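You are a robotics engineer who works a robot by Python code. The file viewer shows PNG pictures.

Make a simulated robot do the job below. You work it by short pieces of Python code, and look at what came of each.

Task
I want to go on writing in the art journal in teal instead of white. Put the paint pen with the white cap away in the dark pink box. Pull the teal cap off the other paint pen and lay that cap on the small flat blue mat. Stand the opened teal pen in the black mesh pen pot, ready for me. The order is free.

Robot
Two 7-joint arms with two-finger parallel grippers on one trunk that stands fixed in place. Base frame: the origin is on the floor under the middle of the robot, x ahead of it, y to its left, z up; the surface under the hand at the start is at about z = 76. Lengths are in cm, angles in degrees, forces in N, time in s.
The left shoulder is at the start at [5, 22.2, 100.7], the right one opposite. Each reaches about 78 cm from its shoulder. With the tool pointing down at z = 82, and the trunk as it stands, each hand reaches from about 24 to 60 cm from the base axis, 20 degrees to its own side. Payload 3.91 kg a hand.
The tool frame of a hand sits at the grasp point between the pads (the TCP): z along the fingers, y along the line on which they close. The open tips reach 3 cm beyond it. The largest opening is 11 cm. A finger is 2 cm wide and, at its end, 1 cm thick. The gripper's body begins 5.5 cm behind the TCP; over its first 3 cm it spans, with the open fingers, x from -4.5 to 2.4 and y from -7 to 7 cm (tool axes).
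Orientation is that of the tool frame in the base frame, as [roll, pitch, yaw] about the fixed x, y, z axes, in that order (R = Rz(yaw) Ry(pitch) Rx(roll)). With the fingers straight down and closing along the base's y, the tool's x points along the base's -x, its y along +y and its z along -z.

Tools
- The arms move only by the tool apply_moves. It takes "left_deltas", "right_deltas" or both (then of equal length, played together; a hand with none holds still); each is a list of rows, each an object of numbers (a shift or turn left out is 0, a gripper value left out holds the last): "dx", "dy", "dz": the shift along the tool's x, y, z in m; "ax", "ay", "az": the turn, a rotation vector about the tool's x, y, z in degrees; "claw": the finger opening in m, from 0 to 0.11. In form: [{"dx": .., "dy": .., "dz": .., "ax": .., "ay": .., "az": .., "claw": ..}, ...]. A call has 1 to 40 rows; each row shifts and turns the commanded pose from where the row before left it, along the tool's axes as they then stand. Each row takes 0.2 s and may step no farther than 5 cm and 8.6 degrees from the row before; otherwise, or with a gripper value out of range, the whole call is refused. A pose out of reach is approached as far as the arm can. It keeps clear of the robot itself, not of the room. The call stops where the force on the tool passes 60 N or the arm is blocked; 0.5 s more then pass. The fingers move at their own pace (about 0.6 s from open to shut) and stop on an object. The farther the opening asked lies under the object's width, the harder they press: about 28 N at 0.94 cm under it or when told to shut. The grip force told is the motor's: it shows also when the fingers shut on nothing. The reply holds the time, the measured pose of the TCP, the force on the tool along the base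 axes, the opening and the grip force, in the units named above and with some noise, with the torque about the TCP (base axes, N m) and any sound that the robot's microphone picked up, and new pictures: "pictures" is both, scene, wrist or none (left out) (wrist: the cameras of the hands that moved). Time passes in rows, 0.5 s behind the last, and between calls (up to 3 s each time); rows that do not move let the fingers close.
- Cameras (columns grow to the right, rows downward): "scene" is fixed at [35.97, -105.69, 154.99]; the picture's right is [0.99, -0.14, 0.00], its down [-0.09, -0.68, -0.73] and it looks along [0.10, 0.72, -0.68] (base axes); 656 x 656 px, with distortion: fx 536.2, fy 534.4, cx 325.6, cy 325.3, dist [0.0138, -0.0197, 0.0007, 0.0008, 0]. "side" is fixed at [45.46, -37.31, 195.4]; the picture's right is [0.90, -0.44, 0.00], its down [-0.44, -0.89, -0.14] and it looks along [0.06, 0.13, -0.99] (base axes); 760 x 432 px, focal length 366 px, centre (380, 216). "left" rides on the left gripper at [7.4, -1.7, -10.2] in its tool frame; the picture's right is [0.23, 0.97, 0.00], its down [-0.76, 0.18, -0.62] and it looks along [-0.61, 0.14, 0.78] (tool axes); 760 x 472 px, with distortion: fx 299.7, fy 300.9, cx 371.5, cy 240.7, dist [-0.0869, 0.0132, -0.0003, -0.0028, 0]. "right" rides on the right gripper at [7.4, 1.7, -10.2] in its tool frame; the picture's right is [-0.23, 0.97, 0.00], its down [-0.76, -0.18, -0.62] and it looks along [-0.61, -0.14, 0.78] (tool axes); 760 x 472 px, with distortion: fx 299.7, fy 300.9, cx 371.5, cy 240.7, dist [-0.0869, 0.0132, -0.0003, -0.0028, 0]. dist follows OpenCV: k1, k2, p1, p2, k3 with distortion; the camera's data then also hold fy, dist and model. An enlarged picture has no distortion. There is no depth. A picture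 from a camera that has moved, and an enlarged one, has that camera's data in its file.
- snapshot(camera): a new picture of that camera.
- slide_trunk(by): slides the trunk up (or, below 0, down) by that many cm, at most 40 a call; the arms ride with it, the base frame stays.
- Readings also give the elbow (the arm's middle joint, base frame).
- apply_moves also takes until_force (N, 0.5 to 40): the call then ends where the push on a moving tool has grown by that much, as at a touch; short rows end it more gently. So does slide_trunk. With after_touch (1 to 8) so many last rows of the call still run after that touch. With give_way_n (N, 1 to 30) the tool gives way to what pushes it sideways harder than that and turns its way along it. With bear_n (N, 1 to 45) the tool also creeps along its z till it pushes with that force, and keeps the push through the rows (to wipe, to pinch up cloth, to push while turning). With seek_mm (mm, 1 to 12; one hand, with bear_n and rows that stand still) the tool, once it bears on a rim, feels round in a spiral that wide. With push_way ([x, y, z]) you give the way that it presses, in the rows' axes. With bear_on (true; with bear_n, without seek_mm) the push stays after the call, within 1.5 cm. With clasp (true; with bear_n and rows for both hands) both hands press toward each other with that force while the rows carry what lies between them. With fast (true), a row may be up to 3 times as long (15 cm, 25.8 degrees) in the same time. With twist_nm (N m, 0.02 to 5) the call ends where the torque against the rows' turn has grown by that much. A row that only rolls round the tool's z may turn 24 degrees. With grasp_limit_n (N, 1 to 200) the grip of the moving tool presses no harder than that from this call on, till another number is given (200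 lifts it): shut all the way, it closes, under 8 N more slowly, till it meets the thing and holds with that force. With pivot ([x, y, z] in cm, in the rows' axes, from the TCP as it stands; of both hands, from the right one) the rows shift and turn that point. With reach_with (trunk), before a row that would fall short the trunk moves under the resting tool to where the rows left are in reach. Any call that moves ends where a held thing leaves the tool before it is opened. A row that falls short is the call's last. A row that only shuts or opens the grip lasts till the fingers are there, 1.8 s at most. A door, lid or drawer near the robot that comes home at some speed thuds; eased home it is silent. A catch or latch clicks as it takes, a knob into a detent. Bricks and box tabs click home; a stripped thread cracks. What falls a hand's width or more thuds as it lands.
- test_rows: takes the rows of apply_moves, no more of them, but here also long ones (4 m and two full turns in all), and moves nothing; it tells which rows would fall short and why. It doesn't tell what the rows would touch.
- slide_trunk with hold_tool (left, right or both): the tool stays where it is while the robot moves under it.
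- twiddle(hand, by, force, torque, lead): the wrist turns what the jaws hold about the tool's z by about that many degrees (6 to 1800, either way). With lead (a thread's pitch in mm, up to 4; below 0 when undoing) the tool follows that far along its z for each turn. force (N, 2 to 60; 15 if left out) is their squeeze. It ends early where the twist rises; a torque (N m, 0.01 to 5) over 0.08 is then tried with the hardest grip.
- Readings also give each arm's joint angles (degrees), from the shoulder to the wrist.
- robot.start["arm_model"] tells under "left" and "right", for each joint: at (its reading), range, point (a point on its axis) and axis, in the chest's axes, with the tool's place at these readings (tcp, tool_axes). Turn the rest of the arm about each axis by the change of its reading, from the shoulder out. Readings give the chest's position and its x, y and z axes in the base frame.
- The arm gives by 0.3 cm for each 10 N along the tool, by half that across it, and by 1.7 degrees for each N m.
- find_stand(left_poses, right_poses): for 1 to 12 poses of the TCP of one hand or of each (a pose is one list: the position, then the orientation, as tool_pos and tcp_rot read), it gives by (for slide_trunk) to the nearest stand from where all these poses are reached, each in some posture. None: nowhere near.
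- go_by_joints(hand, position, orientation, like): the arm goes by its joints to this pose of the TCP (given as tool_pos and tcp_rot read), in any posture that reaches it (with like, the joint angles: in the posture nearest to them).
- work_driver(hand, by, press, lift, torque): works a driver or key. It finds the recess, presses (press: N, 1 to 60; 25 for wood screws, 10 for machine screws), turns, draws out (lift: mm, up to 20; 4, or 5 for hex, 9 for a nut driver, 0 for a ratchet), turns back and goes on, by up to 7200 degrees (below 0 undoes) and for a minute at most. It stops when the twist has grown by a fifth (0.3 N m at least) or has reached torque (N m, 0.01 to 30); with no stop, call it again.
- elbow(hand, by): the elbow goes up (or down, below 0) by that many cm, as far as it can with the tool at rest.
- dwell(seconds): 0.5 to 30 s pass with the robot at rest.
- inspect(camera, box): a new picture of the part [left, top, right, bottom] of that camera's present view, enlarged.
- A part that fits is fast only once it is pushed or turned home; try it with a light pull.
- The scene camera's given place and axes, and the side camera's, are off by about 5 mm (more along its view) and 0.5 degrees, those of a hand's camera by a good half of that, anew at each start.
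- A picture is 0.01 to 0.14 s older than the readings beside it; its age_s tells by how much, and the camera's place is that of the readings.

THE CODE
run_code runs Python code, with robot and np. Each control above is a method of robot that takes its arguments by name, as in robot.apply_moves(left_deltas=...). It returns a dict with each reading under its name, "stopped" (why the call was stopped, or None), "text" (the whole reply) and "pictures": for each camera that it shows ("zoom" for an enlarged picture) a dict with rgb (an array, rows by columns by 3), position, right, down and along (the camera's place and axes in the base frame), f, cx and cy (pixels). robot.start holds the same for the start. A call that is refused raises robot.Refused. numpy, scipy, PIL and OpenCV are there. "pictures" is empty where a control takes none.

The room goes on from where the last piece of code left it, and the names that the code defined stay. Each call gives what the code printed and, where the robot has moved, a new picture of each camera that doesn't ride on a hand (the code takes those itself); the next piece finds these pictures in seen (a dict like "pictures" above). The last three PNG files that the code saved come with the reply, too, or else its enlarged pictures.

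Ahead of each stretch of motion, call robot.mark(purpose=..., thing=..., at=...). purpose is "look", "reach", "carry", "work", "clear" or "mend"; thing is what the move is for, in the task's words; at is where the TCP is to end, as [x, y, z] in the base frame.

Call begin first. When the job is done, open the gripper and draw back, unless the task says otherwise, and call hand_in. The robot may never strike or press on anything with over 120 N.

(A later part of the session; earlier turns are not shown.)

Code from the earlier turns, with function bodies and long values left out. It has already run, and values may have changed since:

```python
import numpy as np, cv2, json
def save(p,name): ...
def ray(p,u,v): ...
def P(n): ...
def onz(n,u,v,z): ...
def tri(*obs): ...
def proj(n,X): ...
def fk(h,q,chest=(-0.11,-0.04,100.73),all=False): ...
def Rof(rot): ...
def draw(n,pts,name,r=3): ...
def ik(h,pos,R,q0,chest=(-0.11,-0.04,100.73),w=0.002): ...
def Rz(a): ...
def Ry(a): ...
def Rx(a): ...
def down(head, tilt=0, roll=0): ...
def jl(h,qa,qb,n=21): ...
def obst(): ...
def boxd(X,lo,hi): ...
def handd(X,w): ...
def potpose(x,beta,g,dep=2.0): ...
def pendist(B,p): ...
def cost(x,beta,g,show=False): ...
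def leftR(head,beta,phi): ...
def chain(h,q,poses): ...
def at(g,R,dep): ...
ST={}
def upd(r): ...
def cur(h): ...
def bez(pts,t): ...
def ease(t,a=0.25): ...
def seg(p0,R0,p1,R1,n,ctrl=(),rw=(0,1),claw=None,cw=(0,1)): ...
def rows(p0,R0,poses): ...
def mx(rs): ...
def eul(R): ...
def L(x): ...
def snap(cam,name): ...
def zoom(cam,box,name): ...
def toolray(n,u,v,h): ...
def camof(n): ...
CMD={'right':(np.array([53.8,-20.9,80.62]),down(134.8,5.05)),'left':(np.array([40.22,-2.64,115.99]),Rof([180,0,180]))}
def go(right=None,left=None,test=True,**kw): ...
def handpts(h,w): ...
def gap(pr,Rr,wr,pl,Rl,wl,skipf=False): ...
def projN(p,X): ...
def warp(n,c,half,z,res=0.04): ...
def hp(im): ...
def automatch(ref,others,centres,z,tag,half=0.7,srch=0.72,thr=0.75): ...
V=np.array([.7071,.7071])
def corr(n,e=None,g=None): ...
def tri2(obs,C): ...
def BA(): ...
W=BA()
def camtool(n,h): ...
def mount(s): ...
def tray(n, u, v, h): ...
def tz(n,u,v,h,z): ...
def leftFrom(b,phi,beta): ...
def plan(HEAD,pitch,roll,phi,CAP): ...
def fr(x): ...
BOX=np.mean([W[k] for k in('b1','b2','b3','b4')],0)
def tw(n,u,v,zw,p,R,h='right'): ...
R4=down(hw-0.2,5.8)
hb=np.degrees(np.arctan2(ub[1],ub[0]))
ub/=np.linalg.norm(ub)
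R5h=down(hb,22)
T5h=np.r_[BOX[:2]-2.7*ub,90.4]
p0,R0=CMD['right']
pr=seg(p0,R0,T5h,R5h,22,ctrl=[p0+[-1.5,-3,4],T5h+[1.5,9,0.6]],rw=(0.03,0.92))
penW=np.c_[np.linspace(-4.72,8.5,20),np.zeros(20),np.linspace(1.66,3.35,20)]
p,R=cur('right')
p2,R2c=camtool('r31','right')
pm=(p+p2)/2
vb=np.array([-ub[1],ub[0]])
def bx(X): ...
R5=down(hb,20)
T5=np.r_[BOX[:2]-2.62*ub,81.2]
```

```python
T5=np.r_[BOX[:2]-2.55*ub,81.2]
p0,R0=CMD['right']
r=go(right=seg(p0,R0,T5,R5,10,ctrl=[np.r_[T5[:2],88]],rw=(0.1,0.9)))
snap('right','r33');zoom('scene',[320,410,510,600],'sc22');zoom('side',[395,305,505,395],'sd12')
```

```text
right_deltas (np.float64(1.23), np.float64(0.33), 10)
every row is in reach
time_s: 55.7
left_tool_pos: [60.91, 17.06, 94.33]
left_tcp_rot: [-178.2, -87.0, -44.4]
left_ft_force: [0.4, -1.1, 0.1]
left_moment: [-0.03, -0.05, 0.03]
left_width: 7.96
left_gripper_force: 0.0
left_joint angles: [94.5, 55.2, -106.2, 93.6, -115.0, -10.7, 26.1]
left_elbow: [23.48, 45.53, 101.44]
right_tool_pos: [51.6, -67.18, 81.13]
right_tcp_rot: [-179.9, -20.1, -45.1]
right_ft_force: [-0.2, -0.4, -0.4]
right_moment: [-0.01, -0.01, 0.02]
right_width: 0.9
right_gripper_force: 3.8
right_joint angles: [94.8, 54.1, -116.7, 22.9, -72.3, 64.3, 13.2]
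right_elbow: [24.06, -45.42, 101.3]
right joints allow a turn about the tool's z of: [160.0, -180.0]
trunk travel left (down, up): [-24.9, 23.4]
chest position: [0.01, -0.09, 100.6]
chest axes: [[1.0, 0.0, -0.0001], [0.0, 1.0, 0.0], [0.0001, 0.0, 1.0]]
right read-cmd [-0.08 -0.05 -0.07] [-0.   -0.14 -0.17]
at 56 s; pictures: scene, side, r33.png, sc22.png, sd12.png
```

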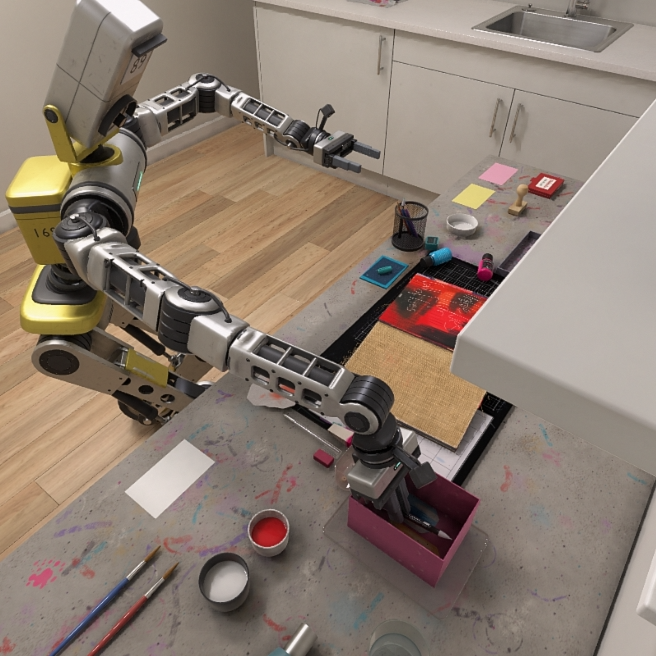

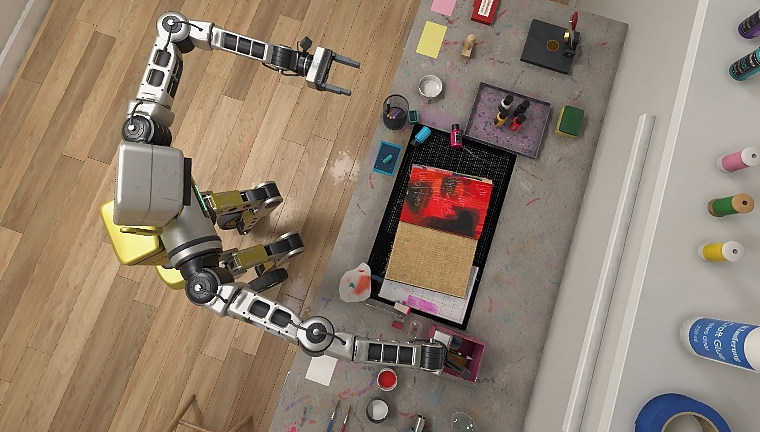

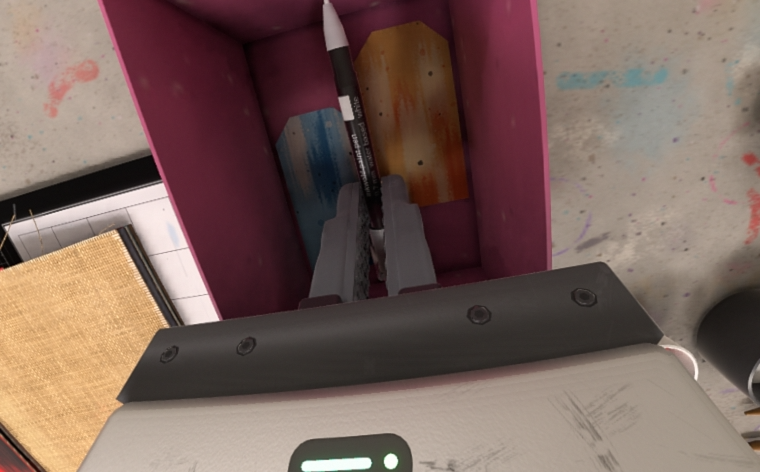

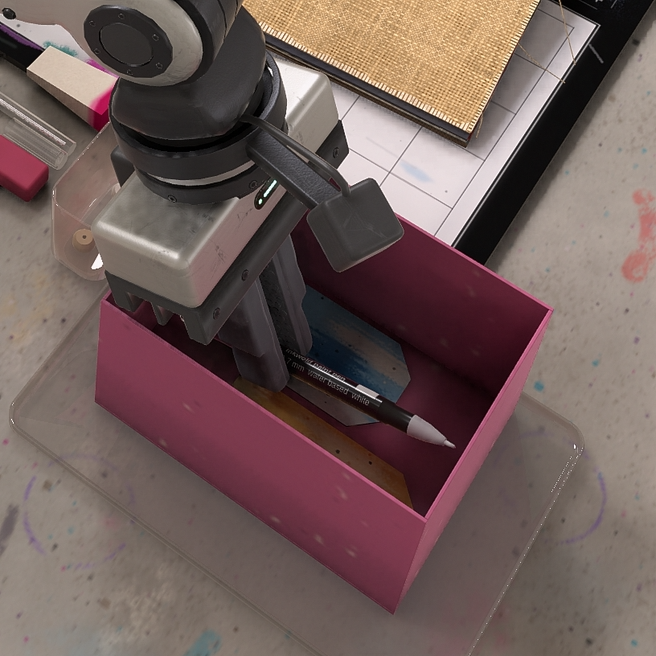

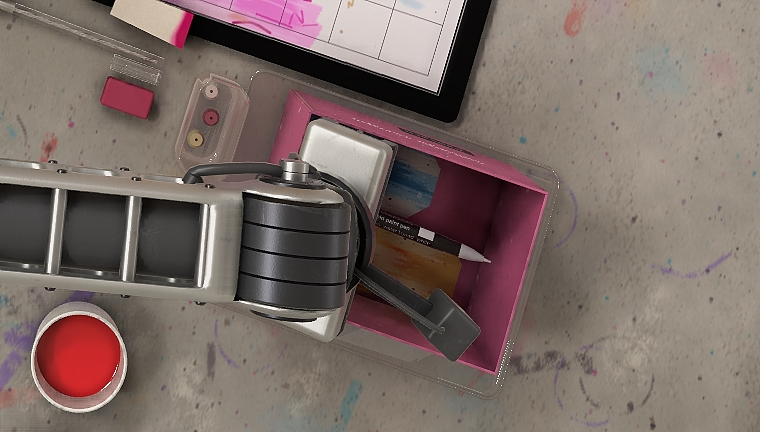

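```python
p0,R0=CMD['right'];Tend=p0+np.r_[-7*ub,17]
robot.mark(purpose='clear',thing='paint pen with the white cap in the dark pink box',at=L(Tend))
ps=[(p0,R0,1.7),(p0,R0,2.6)]+seg(p0,R0,Tend,R0,12,ctrl=[p0+np.r_[-0.8*ub,10]],claw=(2.6,8),cw=(0.6,1))
r=go(right=ps)
snap('right','r34');zoom('scene',[345,185,455,295],'sc23');zoom('side',[395,305,505,395],'sd13')
```

```text
right_deltas (np.float64(2.08), np.float64(0.0), 14)
every row is in reach
time_s: 59.4
left_tool_pos: [60.91, 17.06, 94.34]
left_tcp_rot: [-178.1, -87.0, -44.5]
left_ft_force: [-0.4, 1.3, 0.1]
left_moment: [-0.02, 0.01, -0.01]
left_width: 7.96
left_gripper_force: 0.0
left_joint angles: [94.5, 55.2, -106.2, 93.6, -115.0, -10.7, 26.1]
left_elbow: [23.48, 45.53, 101.44]
right_tool_pos: [46.68, -62.18, 97.99]
right_tcp_rot: [-179.8, -20.1, -45.2]
right_ft_force: [0.0, -0.2, 0.1]
right_moment: [-0.02, -0.02, -0.02]
right_width: 7.97
right_gripper_force: 0.1
right_joint angles: [130.4, 67.6, -119.6, 56.8, -92.6, 87.4, 30.4]
right_elbow: [15.56, -49.03, 108.27]
right joints allow a turn about the tool's z of: [140.0, -200.0]
trunk travel left (down, up): [-24.9, 23.4]
chest position: [-0.0, -0.09, 100.6]
chest axes: [[1.0, 0.0, 0.0], [0.0, 1.0, -0.0001], [0.0, 0.0001, 1.0]]
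right read-cmd [-0.04  0.01 -0.21] [ 0.06 -0.2  -0.24]
at 59 s; pictures: scene, side, r34.png, sc23.png, sd13.png
```

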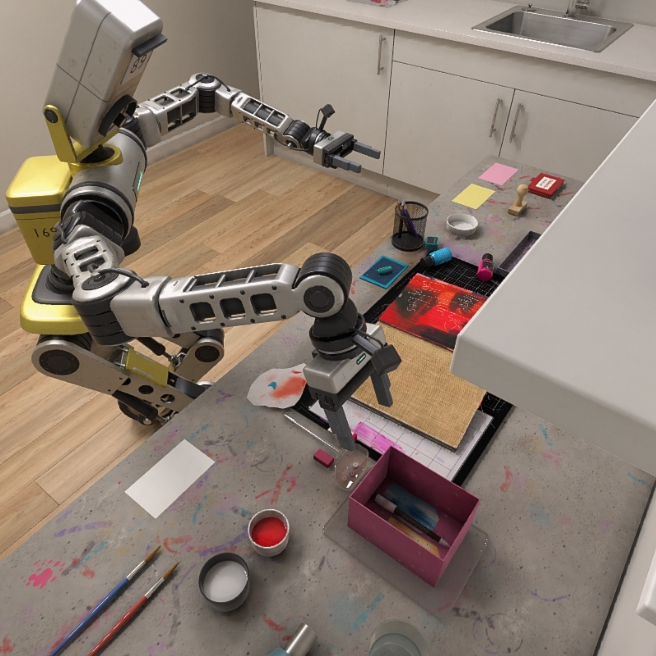

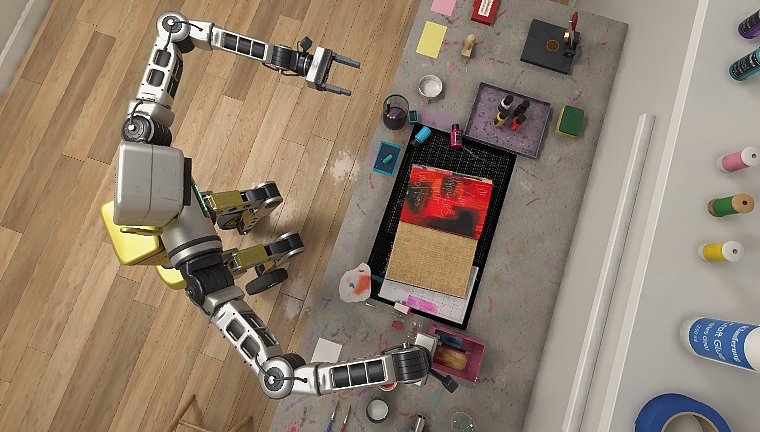

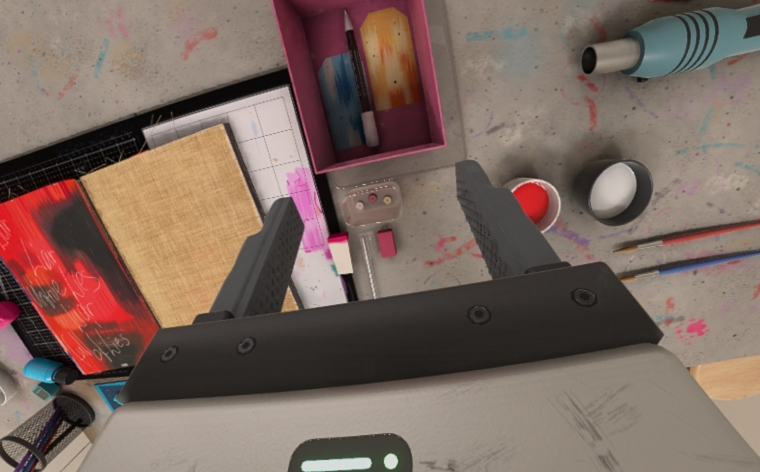

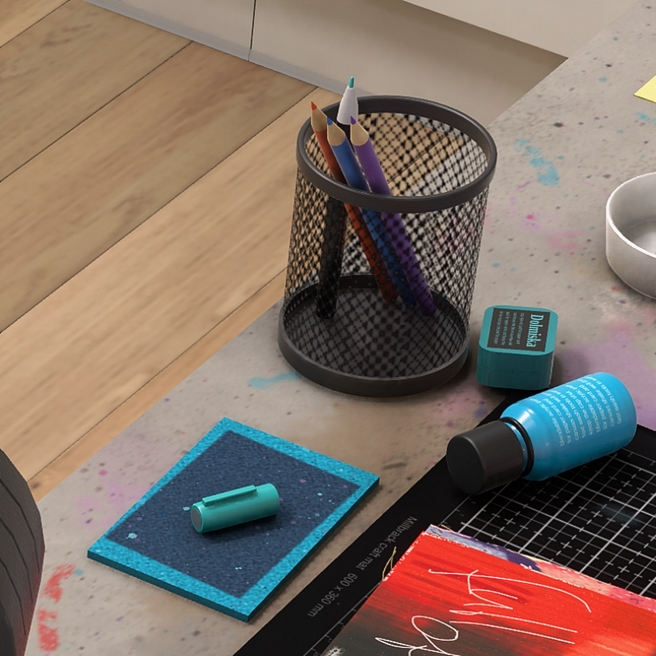

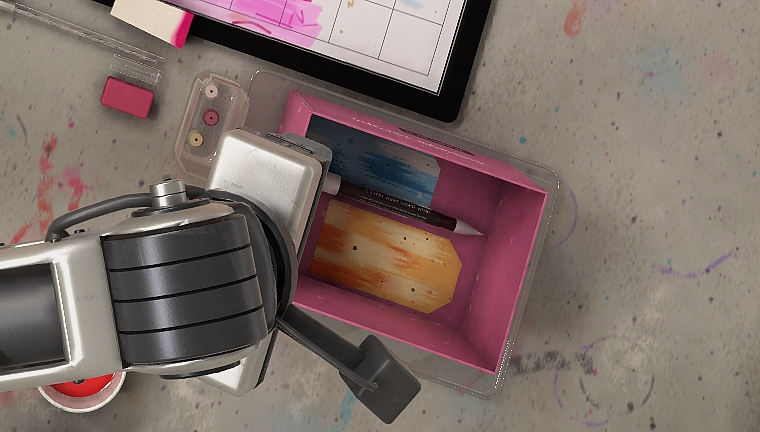

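Request:
hand_in()

```text
Handed in.
```

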